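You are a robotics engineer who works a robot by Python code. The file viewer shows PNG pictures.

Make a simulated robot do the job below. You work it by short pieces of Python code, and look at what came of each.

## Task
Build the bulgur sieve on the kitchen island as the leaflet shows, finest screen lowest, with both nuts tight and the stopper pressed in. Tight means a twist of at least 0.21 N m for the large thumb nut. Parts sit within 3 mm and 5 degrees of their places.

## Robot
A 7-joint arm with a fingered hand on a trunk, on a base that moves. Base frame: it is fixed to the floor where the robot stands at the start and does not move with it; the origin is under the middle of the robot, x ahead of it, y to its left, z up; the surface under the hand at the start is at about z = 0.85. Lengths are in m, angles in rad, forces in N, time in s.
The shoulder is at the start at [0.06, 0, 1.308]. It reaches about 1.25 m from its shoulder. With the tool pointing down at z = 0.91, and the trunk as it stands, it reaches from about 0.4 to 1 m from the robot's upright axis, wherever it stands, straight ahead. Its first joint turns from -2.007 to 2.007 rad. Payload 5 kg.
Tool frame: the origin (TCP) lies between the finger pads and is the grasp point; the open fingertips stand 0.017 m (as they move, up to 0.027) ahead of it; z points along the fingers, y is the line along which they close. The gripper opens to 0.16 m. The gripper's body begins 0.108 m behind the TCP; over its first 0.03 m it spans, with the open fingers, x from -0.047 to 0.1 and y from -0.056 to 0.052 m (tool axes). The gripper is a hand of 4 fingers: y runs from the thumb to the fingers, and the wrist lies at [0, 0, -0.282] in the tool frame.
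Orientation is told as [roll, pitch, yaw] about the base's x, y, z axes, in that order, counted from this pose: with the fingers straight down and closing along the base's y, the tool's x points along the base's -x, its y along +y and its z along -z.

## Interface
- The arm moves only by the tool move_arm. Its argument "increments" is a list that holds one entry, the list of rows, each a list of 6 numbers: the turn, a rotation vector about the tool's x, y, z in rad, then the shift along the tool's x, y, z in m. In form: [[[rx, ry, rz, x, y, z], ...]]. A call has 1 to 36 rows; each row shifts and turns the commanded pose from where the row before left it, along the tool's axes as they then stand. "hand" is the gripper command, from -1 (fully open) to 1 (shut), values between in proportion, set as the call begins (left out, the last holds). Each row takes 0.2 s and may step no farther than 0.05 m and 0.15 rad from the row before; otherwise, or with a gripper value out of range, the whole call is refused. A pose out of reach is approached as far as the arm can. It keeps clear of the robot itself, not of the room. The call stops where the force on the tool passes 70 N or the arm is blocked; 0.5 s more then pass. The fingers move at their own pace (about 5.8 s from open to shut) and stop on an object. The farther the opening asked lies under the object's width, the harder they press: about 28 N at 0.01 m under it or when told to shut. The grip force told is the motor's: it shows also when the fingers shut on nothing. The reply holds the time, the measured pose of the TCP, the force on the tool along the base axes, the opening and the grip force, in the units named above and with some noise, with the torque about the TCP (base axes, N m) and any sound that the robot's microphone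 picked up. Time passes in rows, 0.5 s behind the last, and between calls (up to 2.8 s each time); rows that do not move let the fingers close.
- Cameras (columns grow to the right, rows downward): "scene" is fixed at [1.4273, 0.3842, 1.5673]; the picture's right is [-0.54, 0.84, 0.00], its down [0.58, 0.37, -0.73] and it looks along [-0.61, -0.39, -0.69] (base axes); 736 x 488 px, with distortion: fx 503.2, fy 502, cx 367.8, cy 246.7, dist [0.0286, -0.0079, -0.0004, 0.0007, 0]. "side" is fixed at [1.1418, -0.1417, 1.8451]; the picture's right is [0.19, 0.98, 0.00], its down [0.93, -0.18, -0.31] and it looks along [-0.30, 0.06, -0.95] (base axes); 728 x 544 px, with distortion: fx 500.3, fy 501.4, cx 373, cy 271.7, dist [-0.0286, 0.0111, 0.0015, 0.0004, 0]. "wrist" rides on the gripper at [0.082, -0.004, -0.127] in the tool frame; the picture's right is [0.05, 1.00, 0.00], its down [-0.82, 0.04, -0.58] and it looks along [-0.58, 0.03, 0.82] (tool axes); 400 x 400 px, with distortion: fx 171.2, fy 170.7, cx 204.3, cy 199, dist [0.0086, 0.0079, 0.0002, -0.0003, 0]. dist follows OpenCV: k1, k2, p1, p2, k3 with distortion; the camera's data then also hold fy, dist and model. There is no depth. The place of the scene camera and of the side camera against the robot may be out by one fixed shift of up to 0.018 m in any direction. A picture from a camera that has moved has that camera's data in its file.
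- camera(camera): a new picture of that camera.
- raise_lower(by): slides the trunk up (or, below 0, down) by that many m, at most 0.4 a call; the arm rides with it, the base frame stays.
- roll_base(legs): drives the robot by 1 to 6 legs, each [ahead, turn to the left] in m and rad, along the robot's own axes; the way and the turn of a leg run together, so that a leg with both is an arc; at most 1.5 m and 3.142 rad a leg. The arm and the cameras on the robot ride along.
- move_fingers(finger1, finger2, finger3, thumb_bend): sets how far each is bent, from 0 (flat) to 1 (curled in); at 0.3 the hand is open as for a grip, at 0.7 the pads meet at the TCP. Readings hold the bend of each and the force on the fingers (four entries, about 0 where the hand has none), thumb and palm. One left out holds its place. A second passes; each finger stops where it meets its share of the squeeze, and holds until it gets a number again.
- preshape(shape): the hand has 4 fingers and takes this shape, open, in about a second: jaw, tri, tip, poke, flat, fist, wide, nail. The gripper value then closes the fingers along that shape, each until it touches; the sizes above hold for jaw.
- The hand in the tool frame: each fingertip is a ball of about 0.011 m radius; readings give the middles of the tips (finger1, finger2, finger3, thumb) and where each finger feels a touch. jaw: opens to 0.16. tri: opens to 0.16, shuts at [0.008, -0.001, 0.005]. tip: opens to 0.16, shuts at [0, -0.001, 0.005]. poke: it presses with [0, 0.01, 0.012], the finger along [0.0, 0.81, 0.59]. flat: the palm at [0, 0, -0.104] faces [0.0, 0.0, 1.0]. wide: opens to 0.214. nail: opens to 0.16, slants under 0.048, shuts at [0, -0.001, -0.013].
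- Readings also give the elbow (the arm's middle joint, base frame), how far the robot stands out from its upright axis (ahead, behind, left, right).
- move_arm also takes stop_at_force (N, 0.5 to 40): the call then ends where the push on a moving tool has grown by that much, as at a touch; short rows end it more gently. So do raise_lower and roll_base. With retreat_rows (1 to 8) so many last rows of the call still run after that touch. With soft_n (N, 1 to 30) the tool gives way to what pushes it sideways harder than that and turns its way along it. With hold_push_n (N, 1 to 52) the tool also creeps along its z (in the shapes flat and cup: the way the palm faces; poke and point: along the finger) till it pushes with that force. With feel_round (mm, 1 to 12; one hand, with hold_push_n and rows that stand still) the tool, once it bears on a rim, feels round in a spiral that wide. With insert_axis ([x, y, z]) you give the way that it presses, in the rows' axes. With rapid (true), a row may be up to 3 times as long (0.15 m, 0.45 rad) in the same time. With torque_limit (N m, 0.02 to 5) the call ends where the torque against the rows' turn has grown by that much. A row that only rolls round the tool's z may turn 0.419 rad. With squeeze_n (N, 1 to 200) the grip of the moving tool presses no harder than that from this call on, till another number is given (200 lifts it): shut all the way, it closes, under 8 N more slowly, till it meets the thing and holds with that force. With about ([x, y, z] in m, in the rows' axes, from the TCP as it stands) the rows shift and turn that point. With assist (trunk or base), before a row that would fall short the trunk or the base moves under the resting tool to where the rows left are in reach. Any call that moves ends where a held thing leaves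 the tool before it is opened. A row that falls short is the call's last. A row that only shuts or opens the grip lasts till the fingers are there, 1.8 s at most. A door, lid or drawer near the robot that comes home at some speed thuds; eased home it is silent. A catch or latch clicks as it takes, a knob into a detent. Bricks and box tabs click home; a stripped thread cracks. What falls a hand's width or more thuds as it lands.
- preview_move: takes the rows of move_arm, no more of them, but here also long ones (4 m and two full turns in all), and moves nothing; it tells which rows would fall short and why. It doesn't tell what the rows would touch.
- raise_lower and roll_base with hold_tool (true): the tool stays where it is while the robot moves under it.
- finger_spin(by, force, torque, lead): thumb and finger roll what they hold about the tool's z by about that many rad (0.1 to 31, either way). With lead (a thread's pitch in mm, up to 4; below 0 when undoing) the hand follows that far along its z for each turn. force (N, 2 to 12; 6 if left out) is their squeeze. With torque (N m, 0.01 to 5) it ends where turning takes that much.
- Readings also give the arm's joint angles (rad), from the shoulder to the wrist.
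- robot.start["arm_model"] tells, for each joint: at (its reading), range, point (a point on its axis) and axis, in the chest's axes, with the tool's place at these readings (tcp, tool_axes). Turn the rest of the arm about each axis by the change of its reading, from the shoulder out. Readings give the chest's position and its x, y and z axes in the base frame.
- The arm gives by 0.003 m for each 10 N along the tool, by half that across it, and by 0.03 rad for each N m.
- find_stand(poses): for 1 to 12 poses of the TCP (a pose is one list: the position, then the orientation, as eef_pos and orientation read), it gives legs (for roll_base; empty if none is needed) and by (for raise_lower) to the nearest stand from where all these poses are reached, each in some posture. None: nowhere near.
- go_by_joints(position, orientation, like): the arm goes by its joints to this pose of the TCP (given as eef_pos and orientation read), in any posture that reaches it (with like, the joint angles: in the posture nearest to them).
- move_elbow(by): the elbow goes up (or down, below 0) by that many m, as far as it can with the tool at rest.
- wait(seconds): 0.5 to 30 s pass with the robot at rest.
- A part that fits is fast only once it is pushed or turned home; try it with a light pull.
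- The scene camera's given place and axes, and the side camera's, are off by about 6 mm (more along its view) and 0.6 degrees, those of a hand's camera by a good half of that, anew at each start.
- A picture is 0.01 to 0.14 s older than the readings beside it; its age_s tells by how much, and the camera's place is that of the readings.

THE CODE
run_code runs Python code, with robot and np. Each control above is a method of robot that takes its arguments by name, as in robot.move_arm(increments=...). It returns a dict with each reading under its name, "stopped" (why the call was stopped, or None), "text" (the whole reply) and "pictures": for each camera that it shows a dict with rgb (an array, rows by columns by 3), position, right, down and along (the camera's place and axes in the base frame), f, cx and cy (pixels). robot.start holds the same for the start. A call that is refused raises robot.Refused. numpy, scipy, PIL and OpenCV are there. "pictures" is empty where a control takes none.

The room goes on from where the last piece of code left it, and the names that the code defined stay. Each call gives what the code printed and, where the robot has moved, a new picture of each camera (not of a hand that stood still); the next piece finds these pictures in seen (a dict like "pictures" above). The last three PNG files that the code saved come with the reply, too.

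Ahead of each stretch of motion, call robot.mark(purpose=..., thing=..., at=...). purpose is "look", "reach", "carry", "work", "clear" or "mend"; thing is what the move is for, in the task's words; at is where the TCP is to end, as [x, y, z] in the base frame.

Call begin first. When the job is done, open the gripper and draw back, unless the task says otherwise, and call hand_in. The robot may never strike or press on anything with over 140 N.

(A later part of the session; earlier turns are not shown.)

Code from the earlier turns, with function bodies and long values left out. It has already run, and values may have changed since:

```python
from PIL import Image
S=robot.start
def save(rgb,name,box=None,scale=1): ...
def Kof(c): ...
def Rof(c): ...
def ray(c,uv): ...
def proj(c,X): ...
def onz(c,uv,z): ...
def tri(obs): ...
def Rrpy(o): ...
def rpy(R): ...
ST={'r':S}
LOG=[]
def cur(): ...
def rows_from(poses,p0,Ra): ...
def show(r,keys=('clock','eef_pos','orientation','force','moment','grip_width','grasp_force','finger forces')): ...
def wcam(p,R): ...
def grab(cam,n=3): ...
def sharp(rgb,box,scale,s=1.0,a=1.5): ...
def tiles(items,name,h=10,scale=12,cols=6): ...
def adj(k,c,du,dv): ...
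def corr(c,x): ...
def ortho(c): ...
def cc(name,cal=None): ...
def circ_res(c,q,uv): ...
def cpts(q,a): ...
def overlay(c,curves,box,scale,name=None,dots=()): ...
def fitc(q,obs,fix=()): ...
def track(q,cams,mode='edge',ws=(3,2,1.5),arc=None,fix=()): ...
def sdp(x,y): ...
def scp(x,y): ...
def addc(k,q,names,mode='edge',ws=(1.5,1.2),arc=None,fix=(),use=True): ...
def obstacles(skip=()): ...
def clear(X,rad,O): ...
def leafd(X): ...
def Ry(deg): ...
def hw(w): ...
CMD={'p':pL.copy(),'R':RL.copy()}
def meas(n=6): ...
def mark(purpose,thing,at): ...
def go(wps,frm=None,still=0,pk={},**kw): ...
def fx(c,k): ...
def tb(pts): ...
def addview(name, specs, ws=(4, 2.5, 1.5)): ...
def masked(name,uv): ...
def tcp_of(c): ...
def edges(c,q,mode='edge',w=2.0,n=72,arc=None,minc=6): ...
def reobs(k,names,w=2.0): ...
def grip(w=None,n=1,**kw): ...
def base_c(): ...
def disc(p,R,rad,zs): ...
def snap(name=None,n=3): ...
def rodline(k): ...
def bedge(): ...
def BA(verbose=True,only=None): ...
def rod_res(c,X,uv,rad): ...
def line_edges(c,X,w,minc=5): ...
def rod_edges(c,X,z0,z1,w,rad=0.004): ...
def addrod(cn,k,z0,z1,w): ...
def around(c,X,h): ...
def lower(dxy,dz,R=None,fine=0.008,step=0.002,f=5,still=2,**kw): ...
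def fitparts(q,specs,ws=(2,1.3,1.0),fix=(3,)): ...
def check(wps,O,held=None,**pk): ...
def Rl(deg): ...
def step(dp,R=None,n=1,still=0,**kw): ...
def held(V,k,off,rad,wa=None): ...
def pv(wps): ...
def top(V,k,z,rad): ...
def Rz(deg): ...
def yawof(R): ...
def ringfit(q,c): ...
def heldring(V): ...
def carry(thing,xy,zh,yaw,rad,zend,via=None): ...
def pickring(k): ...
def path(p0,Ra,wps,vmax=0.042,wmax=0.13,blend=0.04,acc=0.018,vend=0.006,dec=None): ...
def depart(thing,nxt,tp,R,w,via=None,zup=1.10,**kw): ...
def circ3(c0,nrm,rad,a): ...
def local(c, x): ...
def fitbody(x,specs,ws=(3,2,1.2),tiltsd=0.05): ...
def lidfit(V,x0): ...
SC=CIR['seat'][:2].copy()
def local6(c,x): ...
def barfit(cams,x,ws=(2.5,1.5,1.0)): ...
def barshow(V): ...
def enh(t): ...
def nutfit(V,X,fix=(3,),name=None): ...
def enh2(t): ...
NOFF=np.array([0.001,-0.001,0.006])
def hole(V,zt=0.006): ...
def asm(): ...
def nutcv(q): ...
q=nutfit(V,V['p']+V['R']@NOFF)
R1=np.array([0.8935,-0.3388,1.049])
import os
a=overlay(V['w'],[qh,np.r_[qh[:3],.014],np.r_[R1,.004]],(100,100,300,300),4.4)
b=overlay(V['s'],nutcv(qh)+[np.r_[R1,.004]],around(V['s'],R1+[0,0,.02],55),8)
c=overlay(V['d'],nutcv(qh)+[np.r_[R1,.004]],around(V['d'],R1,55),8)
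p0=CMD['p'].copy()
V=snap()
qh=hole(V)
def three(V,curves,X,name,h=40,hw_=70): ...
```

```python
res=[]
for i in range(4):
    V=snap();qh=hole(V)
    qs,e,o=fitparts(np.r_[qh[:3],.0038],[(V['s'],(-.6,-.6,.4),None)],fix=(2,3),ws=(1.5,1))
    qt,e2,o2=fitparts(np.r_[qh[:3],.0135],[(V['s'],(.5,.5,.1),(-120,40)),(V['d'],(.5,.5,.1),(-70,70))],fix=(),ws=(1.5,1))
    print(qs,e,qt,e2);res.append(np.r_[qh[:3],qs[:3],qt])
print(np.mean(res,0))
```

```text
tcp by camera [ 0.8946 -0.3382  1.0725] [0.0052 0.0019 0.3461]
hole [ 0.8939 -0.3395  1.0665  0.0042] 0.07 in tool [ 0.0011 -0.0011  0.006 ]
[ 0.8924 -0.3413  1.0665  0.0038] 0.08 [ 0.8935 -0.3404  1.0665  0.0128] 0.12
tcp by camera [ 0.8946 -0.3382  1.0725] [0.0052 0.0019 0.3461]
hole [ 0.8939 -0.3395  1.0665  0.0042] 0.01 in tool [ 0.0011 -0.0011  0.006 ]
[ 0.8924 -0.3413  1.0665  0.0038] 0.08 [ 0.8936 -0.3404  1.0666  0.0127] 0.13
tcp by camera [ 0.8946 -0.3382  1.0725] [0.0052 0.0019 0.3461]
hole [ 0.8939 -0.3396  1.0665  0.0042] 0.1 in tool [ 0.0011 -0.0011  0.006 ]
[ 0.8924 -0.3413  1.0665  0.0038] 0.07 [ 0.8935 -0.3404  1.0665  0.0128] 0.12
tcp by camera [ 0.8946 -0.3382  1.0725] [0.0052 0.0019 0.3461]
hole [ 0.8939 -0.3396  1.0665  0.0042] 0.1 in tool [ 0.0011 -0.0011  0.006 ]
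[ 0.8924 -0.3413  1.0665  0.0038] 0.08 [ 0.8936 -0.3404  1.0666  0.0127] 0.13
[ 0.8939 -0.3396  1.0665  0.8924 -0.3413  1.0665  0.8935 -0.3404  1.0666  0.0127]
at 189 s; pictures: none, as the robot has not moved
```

```python
r=lower([-0.0001,0.0012],0.009,fine=0.008,step=0.001,f=3,still=2)
V=snap();qh=hole(V)
three(V,nutcv(qh)+[np.r_[R1,.004],qh],R1+[0,0,.01],'n3.png')
```

```text
stopped: None | clock=191.7 | eef_pos=[0.8911, -0.337, 1.0652] | orientation=[0.004, 0.002, 0.347] | force=[0.4, -0.9, -0.2] | moment=[-0.03, 0.0, 0.01] | grip_width=0.0236 | grasp_force=8.5 | finger forces=[0.0, 6.7, 0.1, 0.1, 8.5, 0.1]
   ['mean force: [1.12, -1.16, 0.12]', 'touch: [-, [-0.0008, 0.0131, 0.0055], -, [0.0009, -0.013, 0.0041]]']
  err [-0.0002 -0.0005  0.0007]
tcp by camera [ 0.8937 -0.3364  1.0645] [ 0.0044 -0.0013  0.3462]
hole [ 0.8927 -0.3372  1.0585  0.004 ] 0.11 in tool [ 0.0012 -0.0004  0.006 ]
at 192 s; pictures: scene, wrist, side
```

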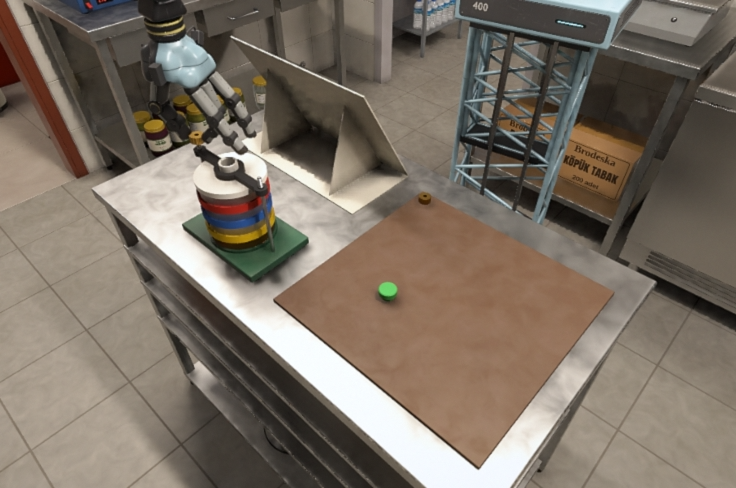

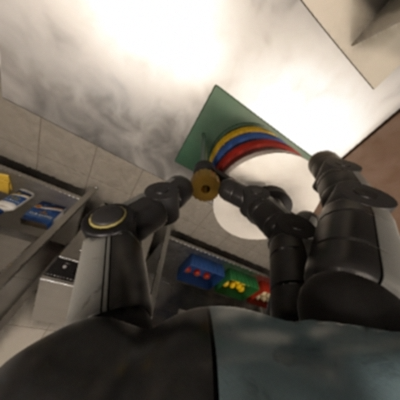

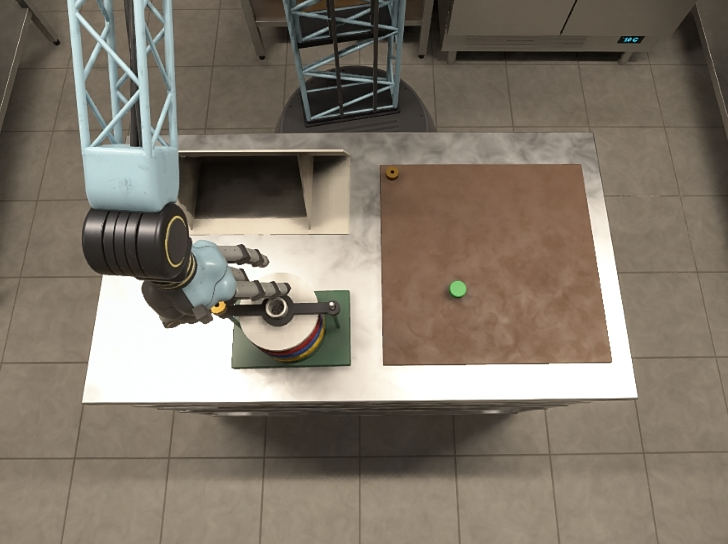

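View /workdir/runs/start0/n3.png

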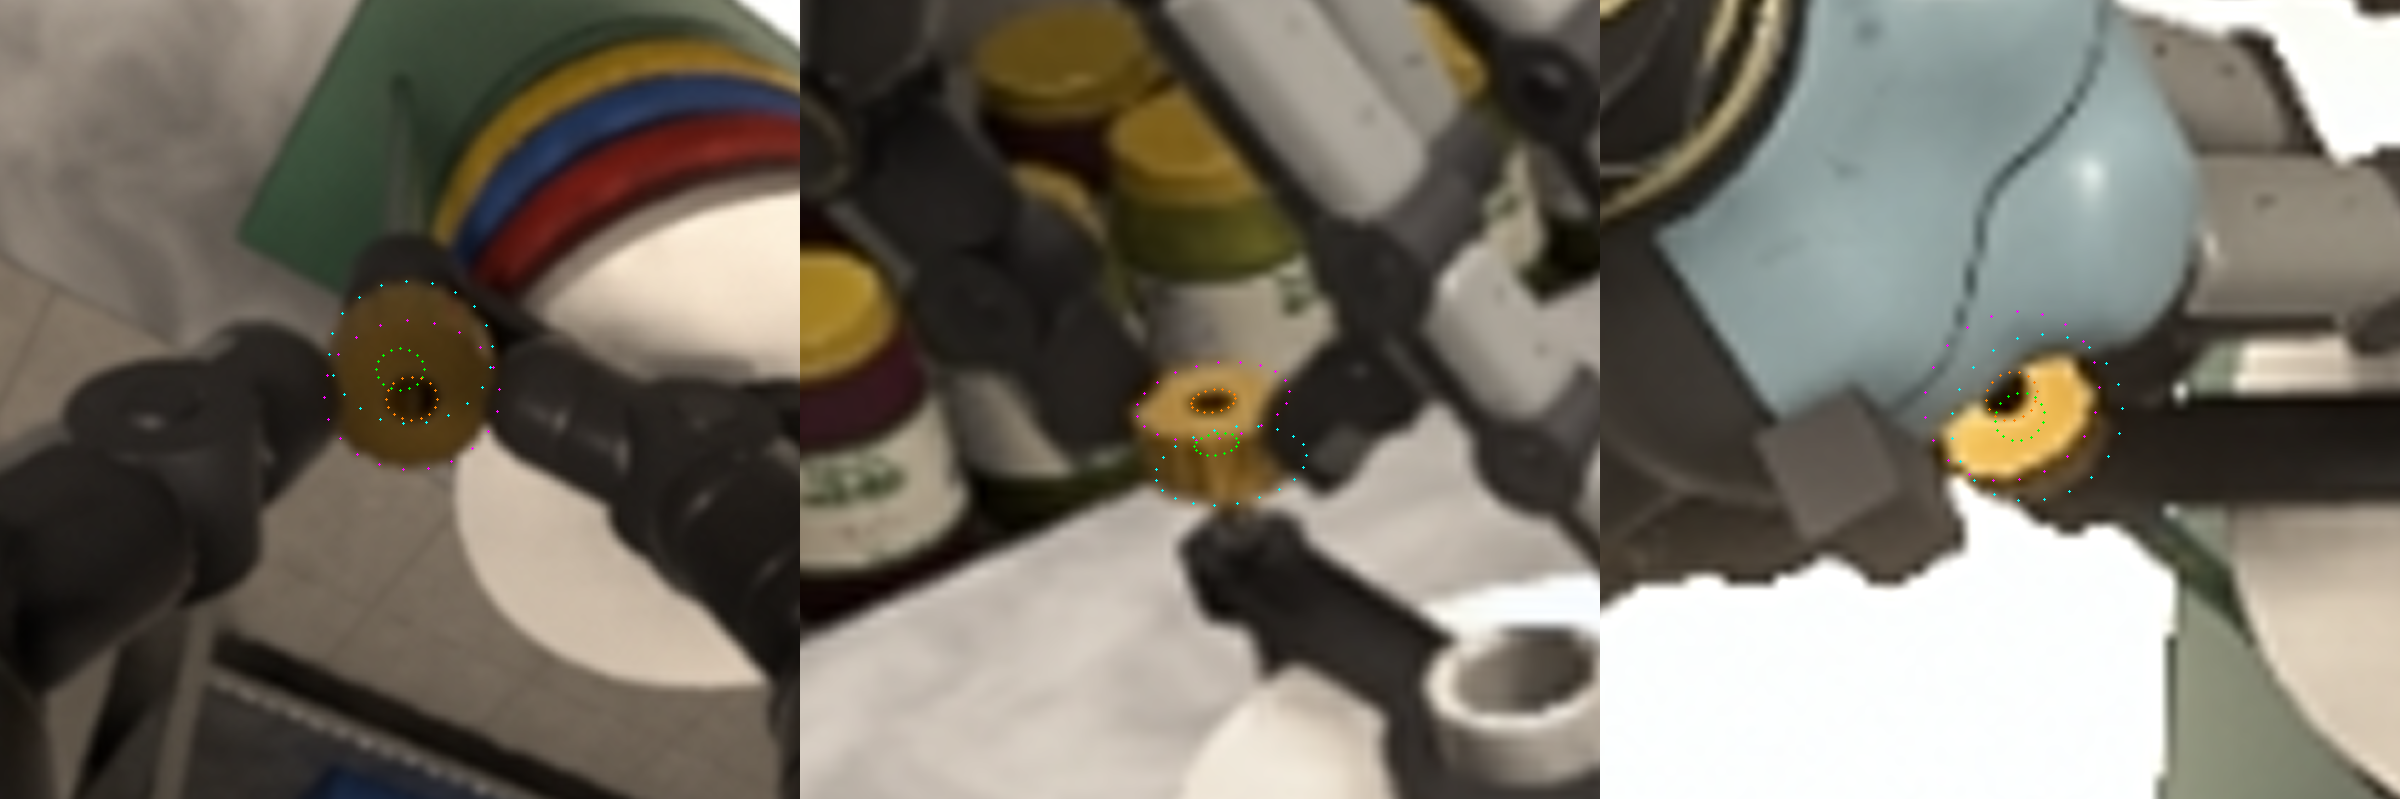

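```python
r=lower([0.0006,-0.0006],0.008,fine=0.0075,step=0.001,f=2.5,still=2)
V=snap();qh=hole(V)
three(V,nutcv(qh)+[np.r_[R1,.004],qh],R1+[0,0,.0],'n4.png')
```

```text
stopped: None | clock=194.1 | eef_pos=[0.8925, -0.3385, 1.0562] | orientation=[0.004, 0.002, 0.347] | force=[-0.3, 0.4, -1.8] | moment=[0.01, 0.01, -0.04] | grip_width=0.0238 | grasp_force=8.8 | finger forces=[0.1, 7.7, 0.1, 0.0, 7.6, 0.0]
   ['mean force: [-0.12, -0.32, -0.49]', 'touch: [-, [-0.0016, 0.0121, 0.0058], -, [0.0012, -0.0144, 0.004]]']
  err [ 0.0006 -0.0014 -0.0003]
tcp by camera [ 0.894  -0.3376  1.056 ] [0.0057 0.0001 0.3469]
hole [ 0.8929 -0.3384  1.05    0.0046] 0.11 in tool [ 0.0014 -0.0004  0.006 ]
at 194 s; pictures: scene, wrist, side
```

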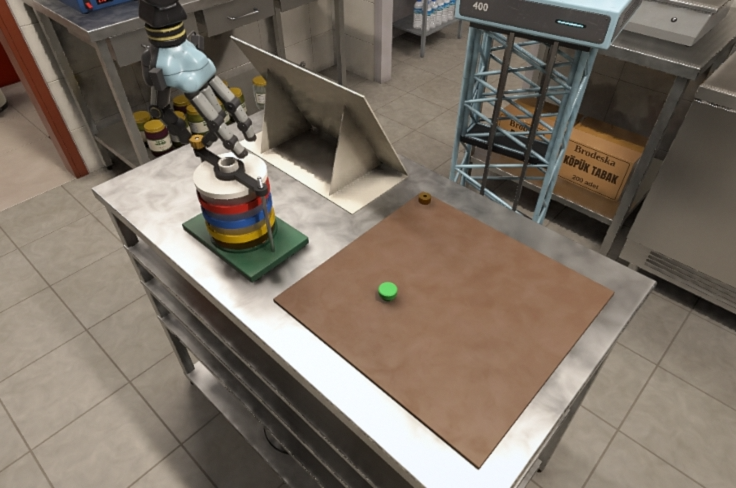

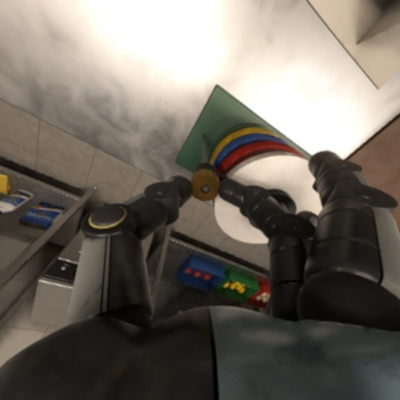

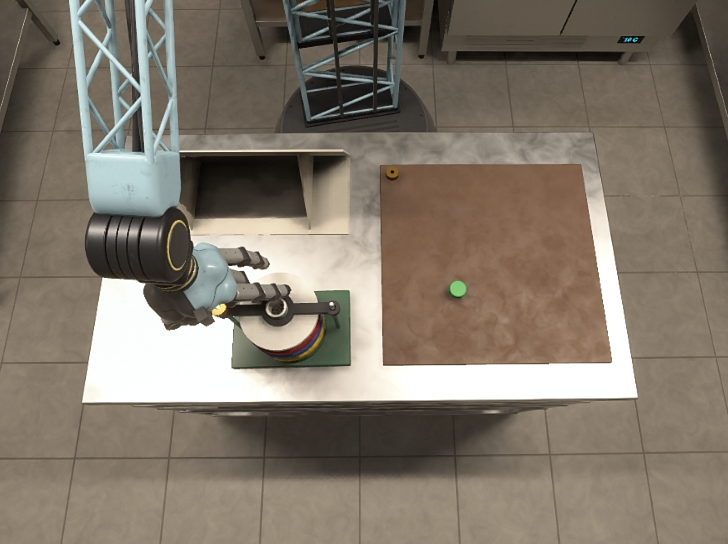

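View /workdir/runs/start0/n4.png

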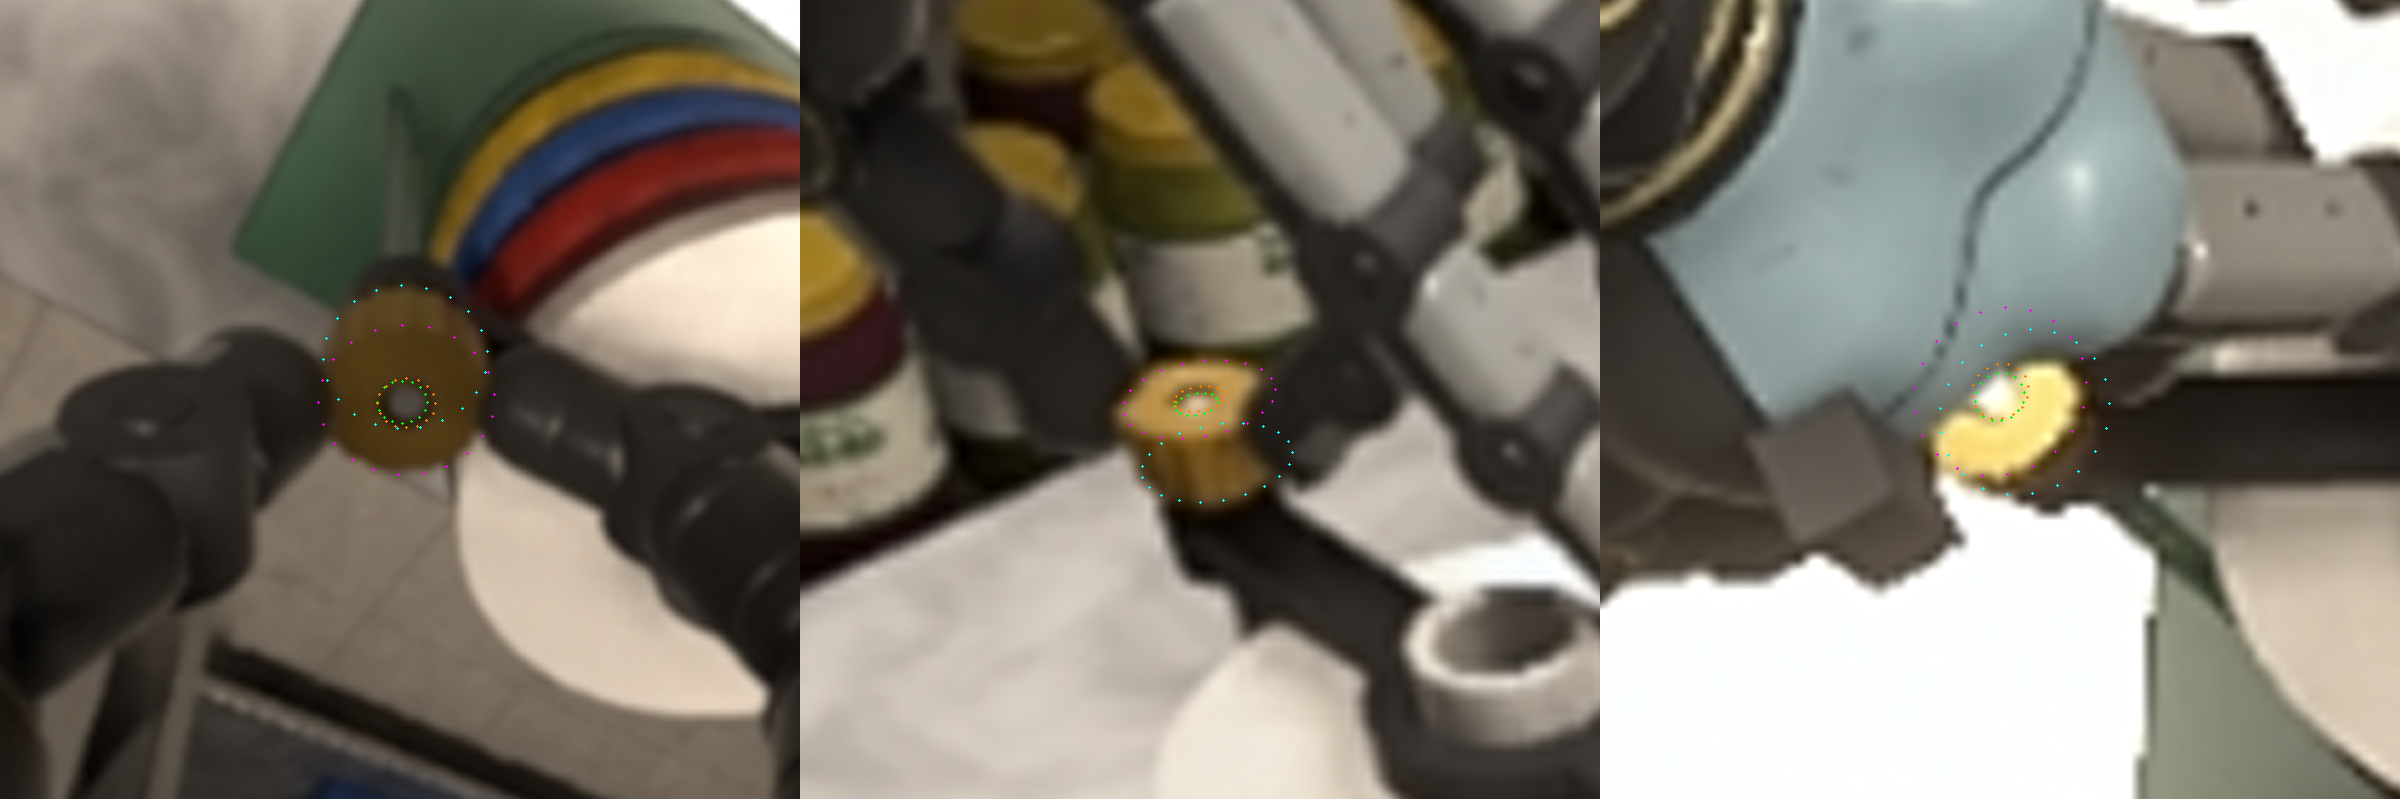

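```python
def screw(dyaws,dzs,off=(0.0012,-0.0005,0.006),dxy=(0,0),still=0,**kw):
    # rows turning clockwise about the nut's axis (deg) and sinking (m)
    p0,Ra=CMD['p'].copy(),CMD['R'].copy();off=np.array(off);ax=p0+Ra@off;poses=[];a=0;z=0;n=len(dyaws)
    for i,(d,h) in enumerate(zip(dyaws,dzs)):
        a+=d;z+=h;R=Rz(-a)@Ra;poses.append((ax-R@off-[0,0,z]+np.r_[dxy,0]*min(1,(i+1)/min(n,3)),R))
    r=robot.move_arm(increments=[rows_from(poses,p0,Ra)+[[0.]*6]*still],**kw);ST['r']=r;LOG.append(r);show(r)
    print('  ',[l for l in r['text'].split('\n') if l.split(':')[0] not in S and not l.startswith('joints allow')],r['fingertips'])
    CMD['p'],CMD['R']=poses[-1][0].copy(),poses[-1][1].copy();p,Rm=cur()
    if r['stopped']:
        R=Rz(yawof(Rm)-yawof(Ra))@Ra;CMD['R']=R;CMD['p']=ax-R@off+np.r_[dxy,0]
    if r['stopped'] or 'hold_push_n' in kw: CMD['p'][2]=p[2]
    print('  err',p-CMD['p'],'yaw',yawof(Rm));return r
mark('carry','thumb nut',[0.8935,-0.3385,1.048])
r=screw([5]+[8]*8+[6,4,1]+[0]*9,[0]*9+[.001]*12,still=2,stop_at_force=3)
V=snap();qh=hole(V)
three(V,nutcv(qh)+[np.r_[R1,.004],qh],R1+[0,0,.0],'n5.png')
```

```text
stopped: stopped in row 15: the force on the tool changed by as much as was asked; the commanded pose now lies on the row's line, as far along as the tool got | clock=197.5 | eef_pos=[0.8924, -0.3392, 1.0528] | orientation=[0.005, -0.003, -1.045] | force=[1.7, -1.7, -1.2] | moment=[-0.01, 0.02, 0.04] | grip_width=0.0236 | grasp_force=9.0 | finger forces=[0.0, 7.7, 0.0, 0.0, 8.2, 0.0]
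   ['touch: [-, [-0.0017, 0.012, 0.006], -, [0.0011, -0.0155, 0.0036]]', "stopped in row 15: the force on the tool changed by as much as was asked; the commanded pose now lies on the row's line, as far along as the tool got"] [[0.0299, 0.0934, 0.0048], [0.0002, 0.0199, 0.0061], [-0.0303, 0.1024, 0.0024], [-0.0003, -0.0249, 0.0039]]
  err [ 0.0004 -0.0004  0.    ] yaw -59.87408959117102
tcp by camera [ 0.8941 -0.3382  1.053 ] [ 0.007  -0.0033 -1.0461]
hole [ 0.8936 -0.3389  1.047   0.0047] 0.19 in tool [-0.0003 -0.0008  0.006 ]
at 198 s; pictures: scene, wrist, side
```

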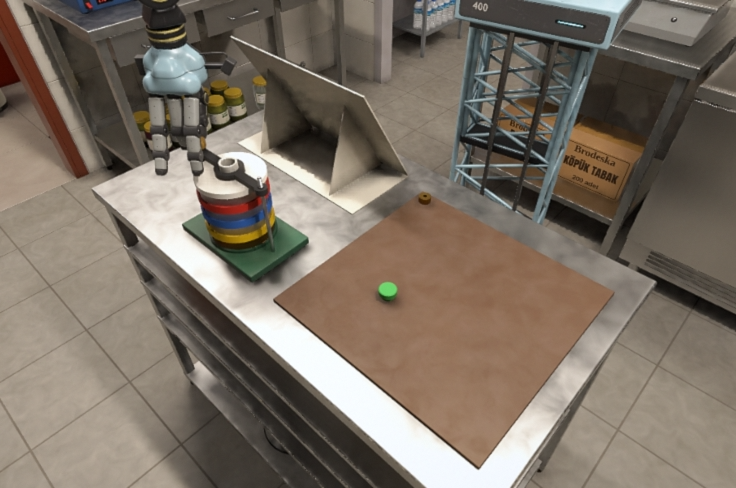

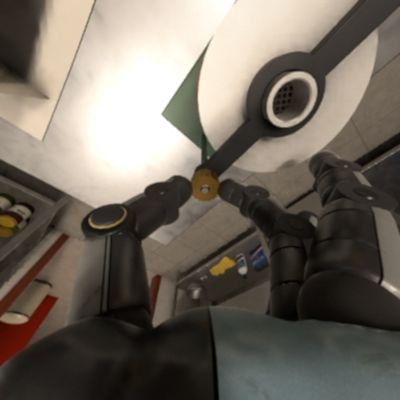

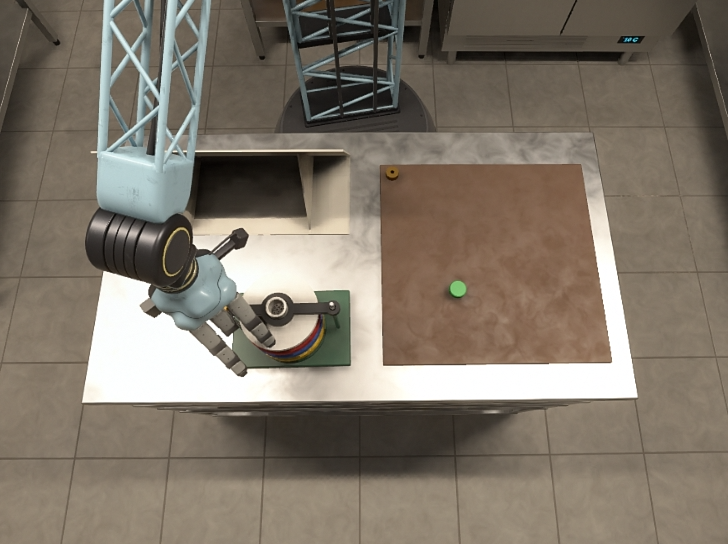

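View /workdir/runs/start0/n5.png

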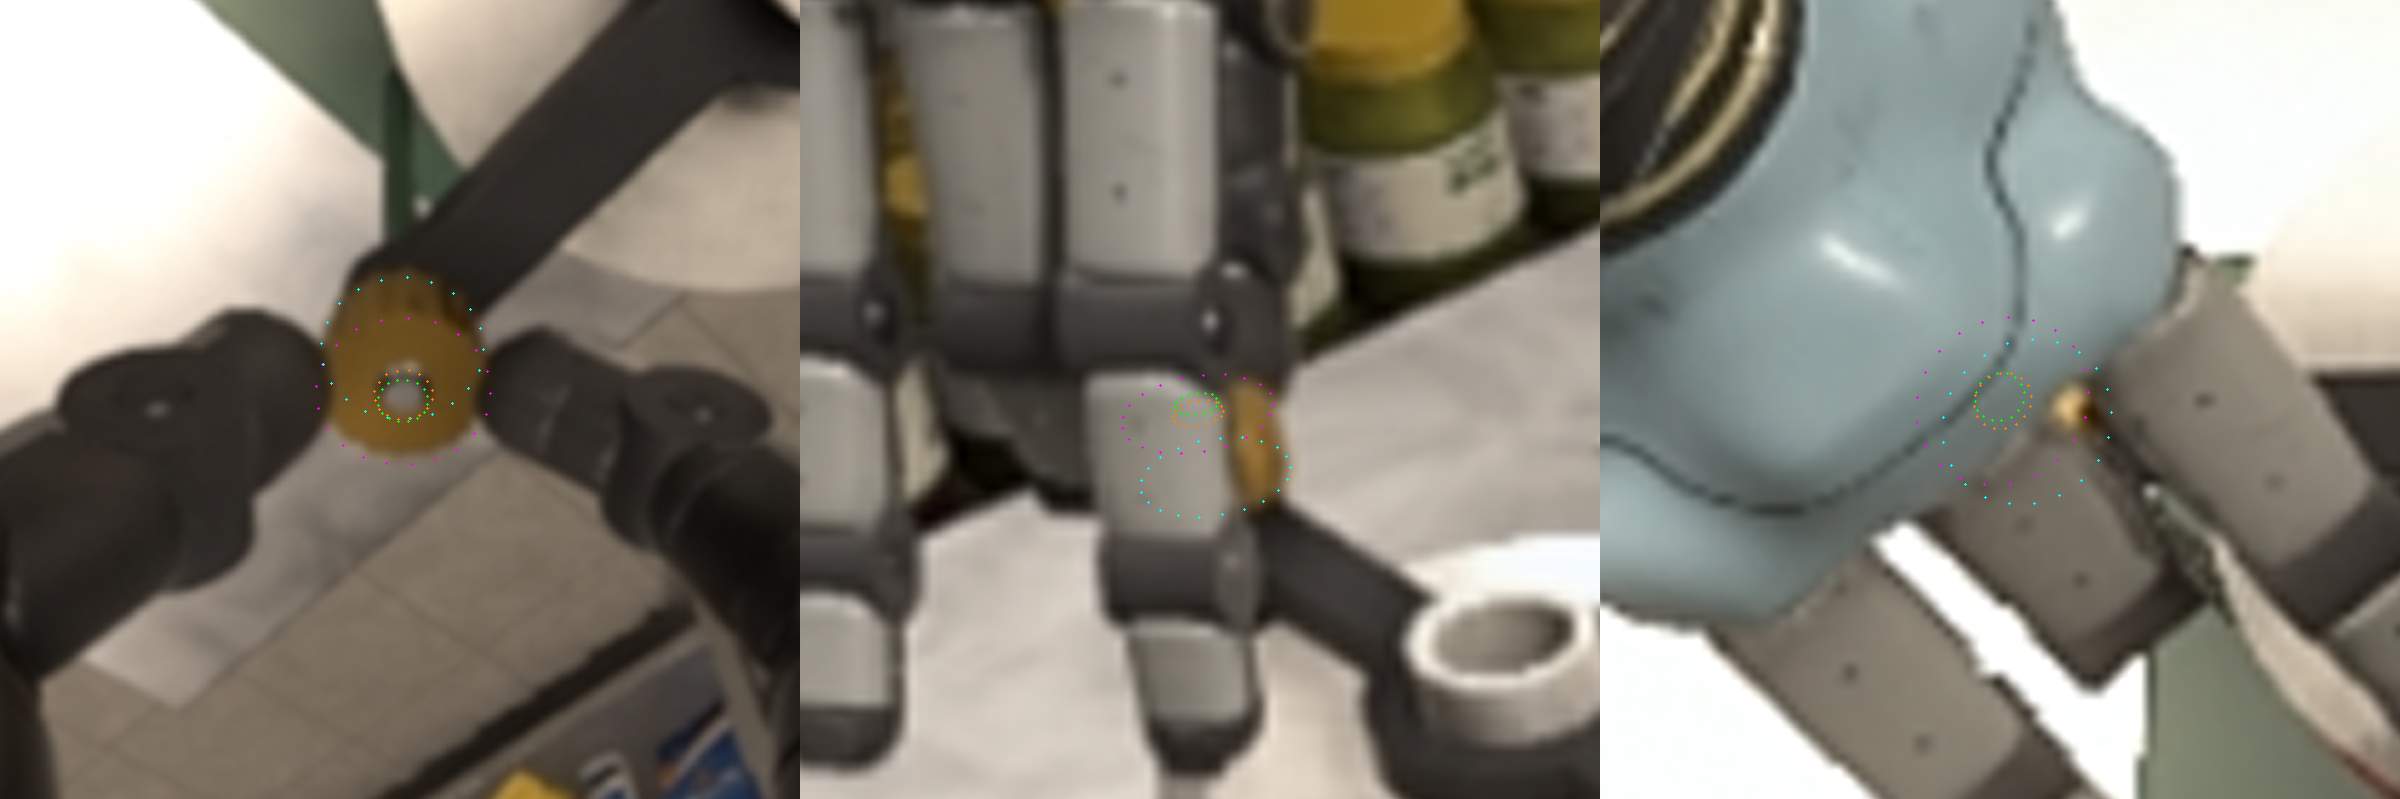

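```python
r=robot.wait(seconds=1);ST['r']=r;print([l for l in r['text'].split('\n') if 'force' in l or 'eef' in l or 'moment' in l])
def nutz(V,Rr,z0,name=None):
    c=V['w'];out={}
    q,e,o=fitparts(np.r_[Rr[:2],z0,.013],[(c,(.8,.2,-1.),(125,235))],fix=(0,1,3),ws=(3,2,1))
    qb,eb,ob=fitparts(np.r_[Rr[:2],z0-.016,.013],[(c,(.8,.2,-1.),(-60,60))],fix=(0,1,3),ws=(3,2,1))
    print('nut top',q,e,'bottom',qb,eb)
    if name: overlay(c,[q,qb,np.r_[Rr,.0031]],around(c,Rr,45),11,name,dots=o+ob)
    return q,qb
V=snap();q,qb=nutz(V,R1,1.0455,'n6.png')
```

```text
['eef_pos: [0.8924, -0.3391, 1.0528]', 'force: [1.1, -2.8, -1.5]', 'mean force: [1.72, -2.74, -0.87]', 'moment: [-0.02, -0.04, -0.02]', 'grasp_force: 9.0', 'finger forces: [0.1, 7.8, 0.1, 0.0, 8.2, 0.0]']
tcp by camera [ 0.8941 -0.3381  1.053 ] [ 0.007  -0.0034 -1.0459]
nut top [ 0.8935 -0.3388  1.0455  0.013 ] 0.1 bottom [ 0.8935 -0.3388  1.029   0.013 ] 0.15
at 199 s; pictures: scene, wrist, side, n6.png
```

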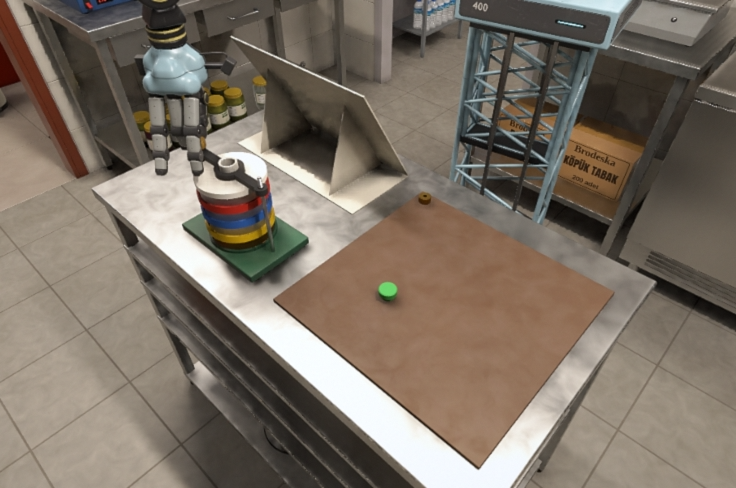

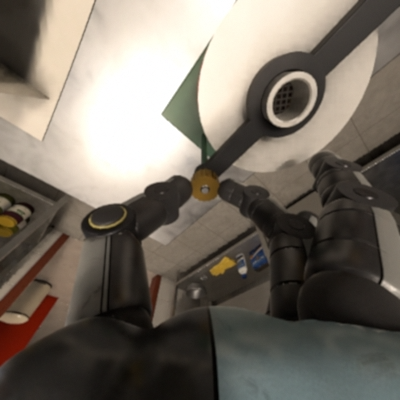

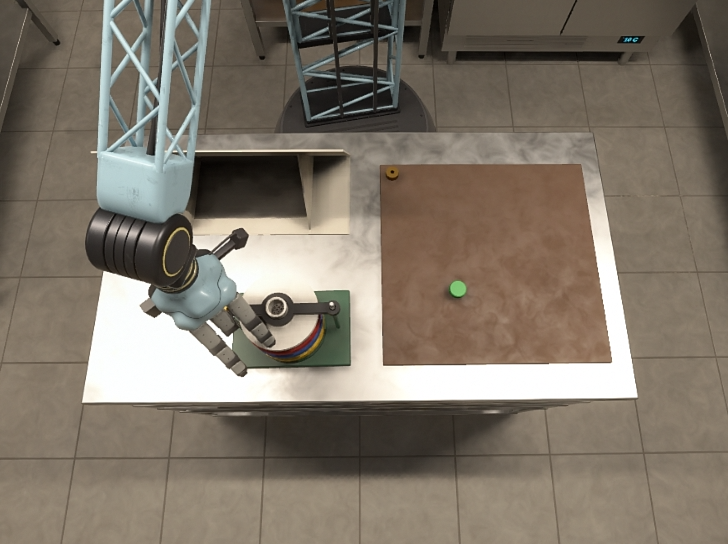

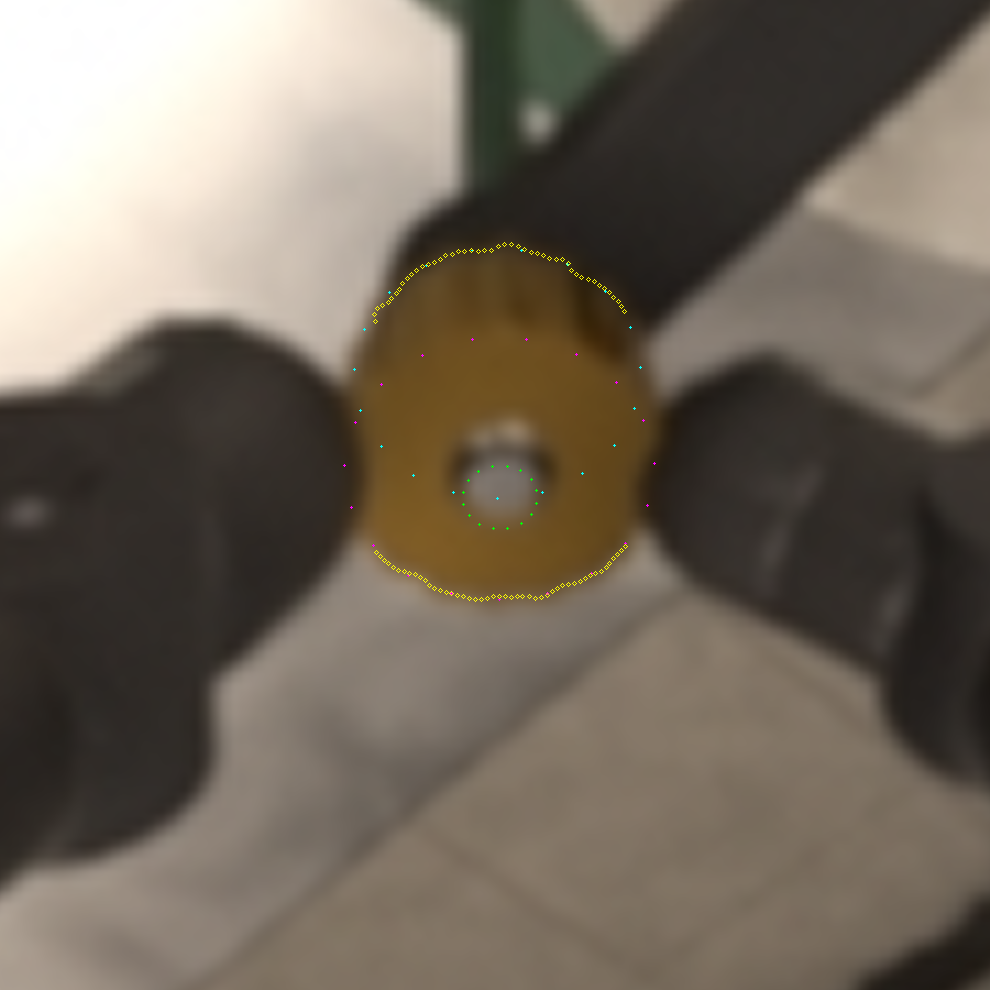

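View /workdir/runs/start0/n6.png

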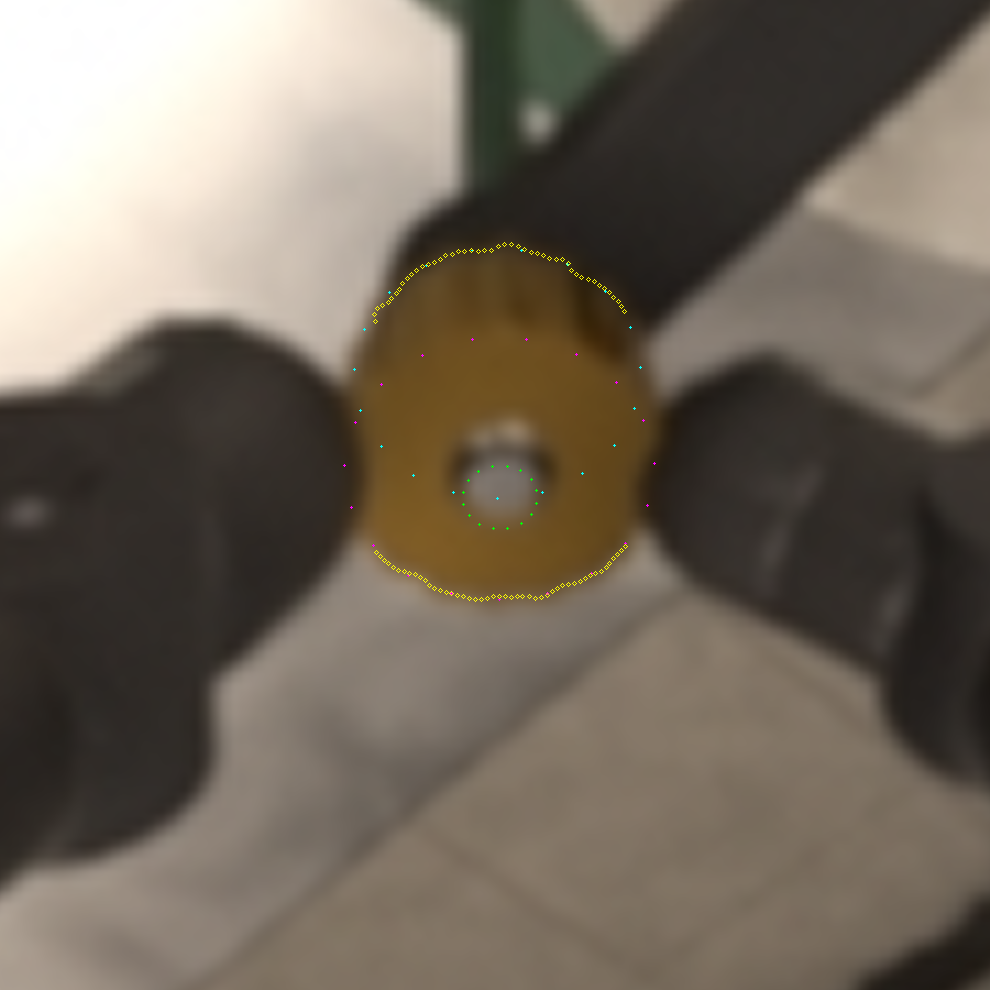

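```python
mark('work','thumb nut',[0.8935,-0.3385,1.042])
r=grip(0.034)
Rn=Rz(-15)@CMD['R']
r=step([0.0003,-0.0006,-0.008],R=Rn,n=3)
V=snap();q,qb=nutz(V,R1,1.0455,'n7.png');print('axis in tool',V['R'].T@(np.r_[R1[:2],1.038]-V['p']))
```

```text
stopped: None | clock=200.1 | eef_pos=[0.8919, -0.338, 1.0524] | orientation=[0.005, -0.003, -1.045] | force=[-0.2, -0.4, -1.3] | moment=[0.01, -0.02, 0.02] | grip_width=0.0336 | grasp_force=0.0 | finger forces=[0.0, 0.0, 0.0, 0.0, 0.1, 0.0]
  tips [[0.0298, 0.119, -0.0103], [0.0003, 0.027, 0.0061], [-0.0302, 0.1197, -0.0106], [0.0007, -0.03, 0.0041]] [0.07, 0.62, 0.05, 0.62]
   ['mean force: [0.47, -1.08, 0.0]']
stopped: None | clock=201.2 | eef_pos=[0.8923, -0.338, 1.0447] | orientation=[0.004, -0.003, -1.309] | force=[-1.0, 0.1, -0.7] | moment=[0.0, 0.0, -0.03] | grip_width=0.0336 | grasp_force=0.1 | finger forces=[0.1, 0.0, 0.0, 0.0, 0.0, 0.1]
   [] [[0.0298, 0.119, -0.0103], [0.0003, 0.027, 0.0061], [-0.0293, 0.1254, -0.0149], [0.0007, -0.03, 0.0041]]
tcp by camera [ 0.8935 -0.3383  1.0448] [ 0.0054 -0.0035 -1.3092]
nut top [ 0.8935 -0.3388  1.0482  0.013 ] 0.31 bottom [ 0.8935 -0.3388  1.0329  0.013 ] 0.3
axis in tool [-0.0004 -0.0001  0.0068]
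at 201 s; pictures: scene, wrist, side, n7.png
```

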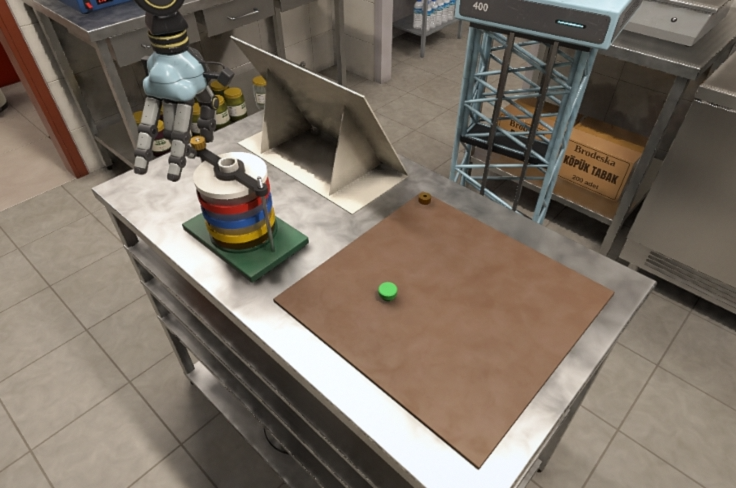

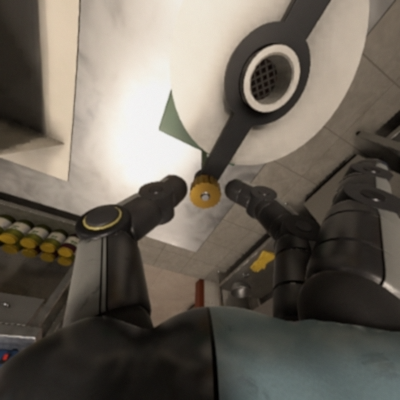

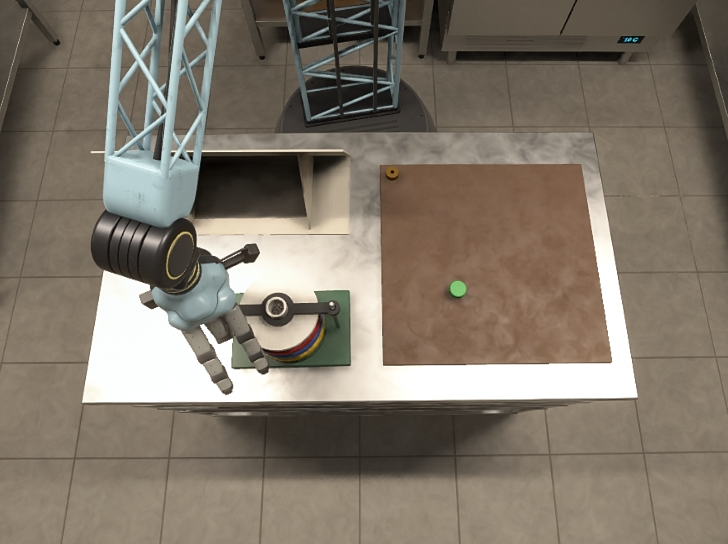

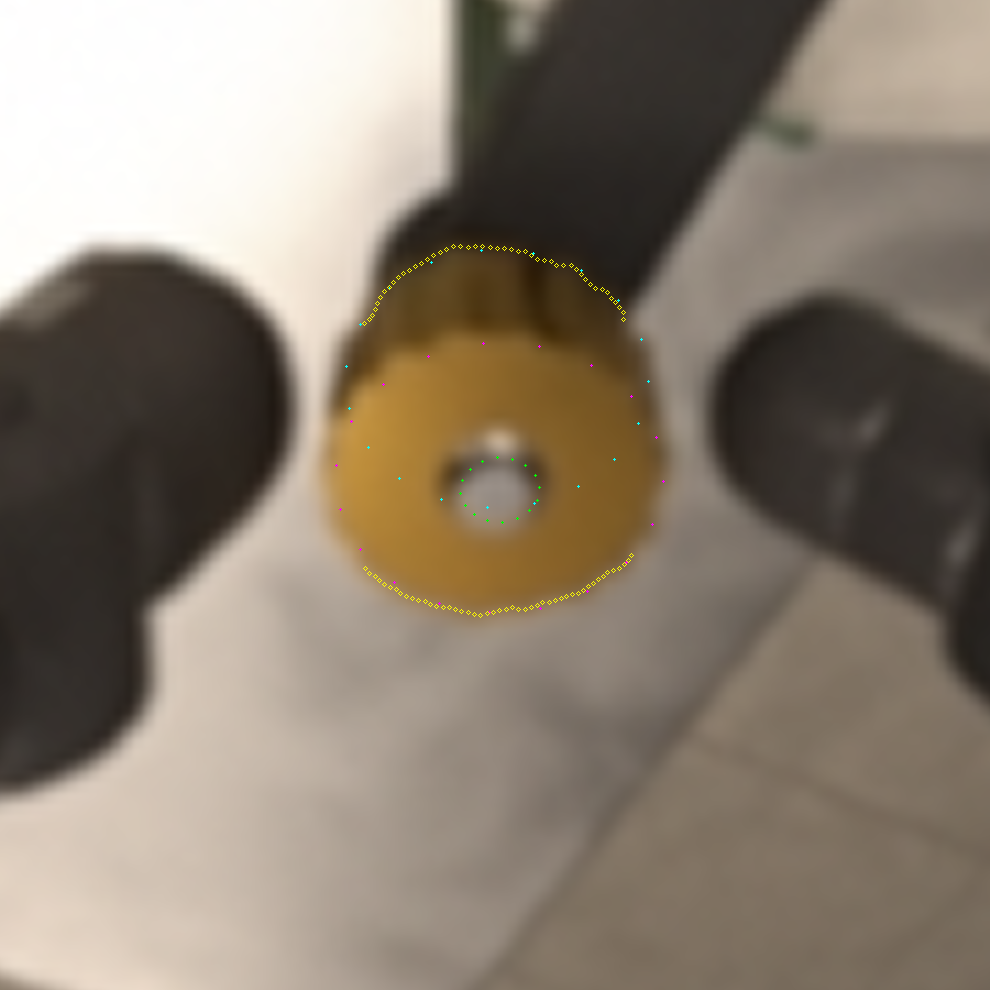

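```python
def nuts(V,Rr,z0,name=None,arc=(-60,120)):
    c=V['s']
    q,e,o=fitparts(np.r_[Rr[:2],z0,.013],[(c,(.5,.5,.1),arc)],fix=(0,1,3),ws=(2,1.5,1));print('scene nut top',q,e)
    if name:
        a=overlay(c,[q,np.r_[Rr,.0031],np.r_[Rr[:2],1.0255,.0125]],around(c,Rr-[0,0,.01],25),16,dots=o)
        b=overlay(c,asm(),around(c,np.r_[SC[:2],0.96],80),5)
        d=overlay(V['d'],asm(),around(V['d'],np.r_[SC[:2],0.96],80),5)
        Image.fromarray(np.hstack([a,b,d])).save(name)
    return q
q=nuts(V,R1,1.0465,'n8.png');V0=V
```

```text
scene nut top [ 0.8935 -0.3388  1.0459  0.013 ] 0.19
at 201 s; pictures: none, as the robot has not moved
```

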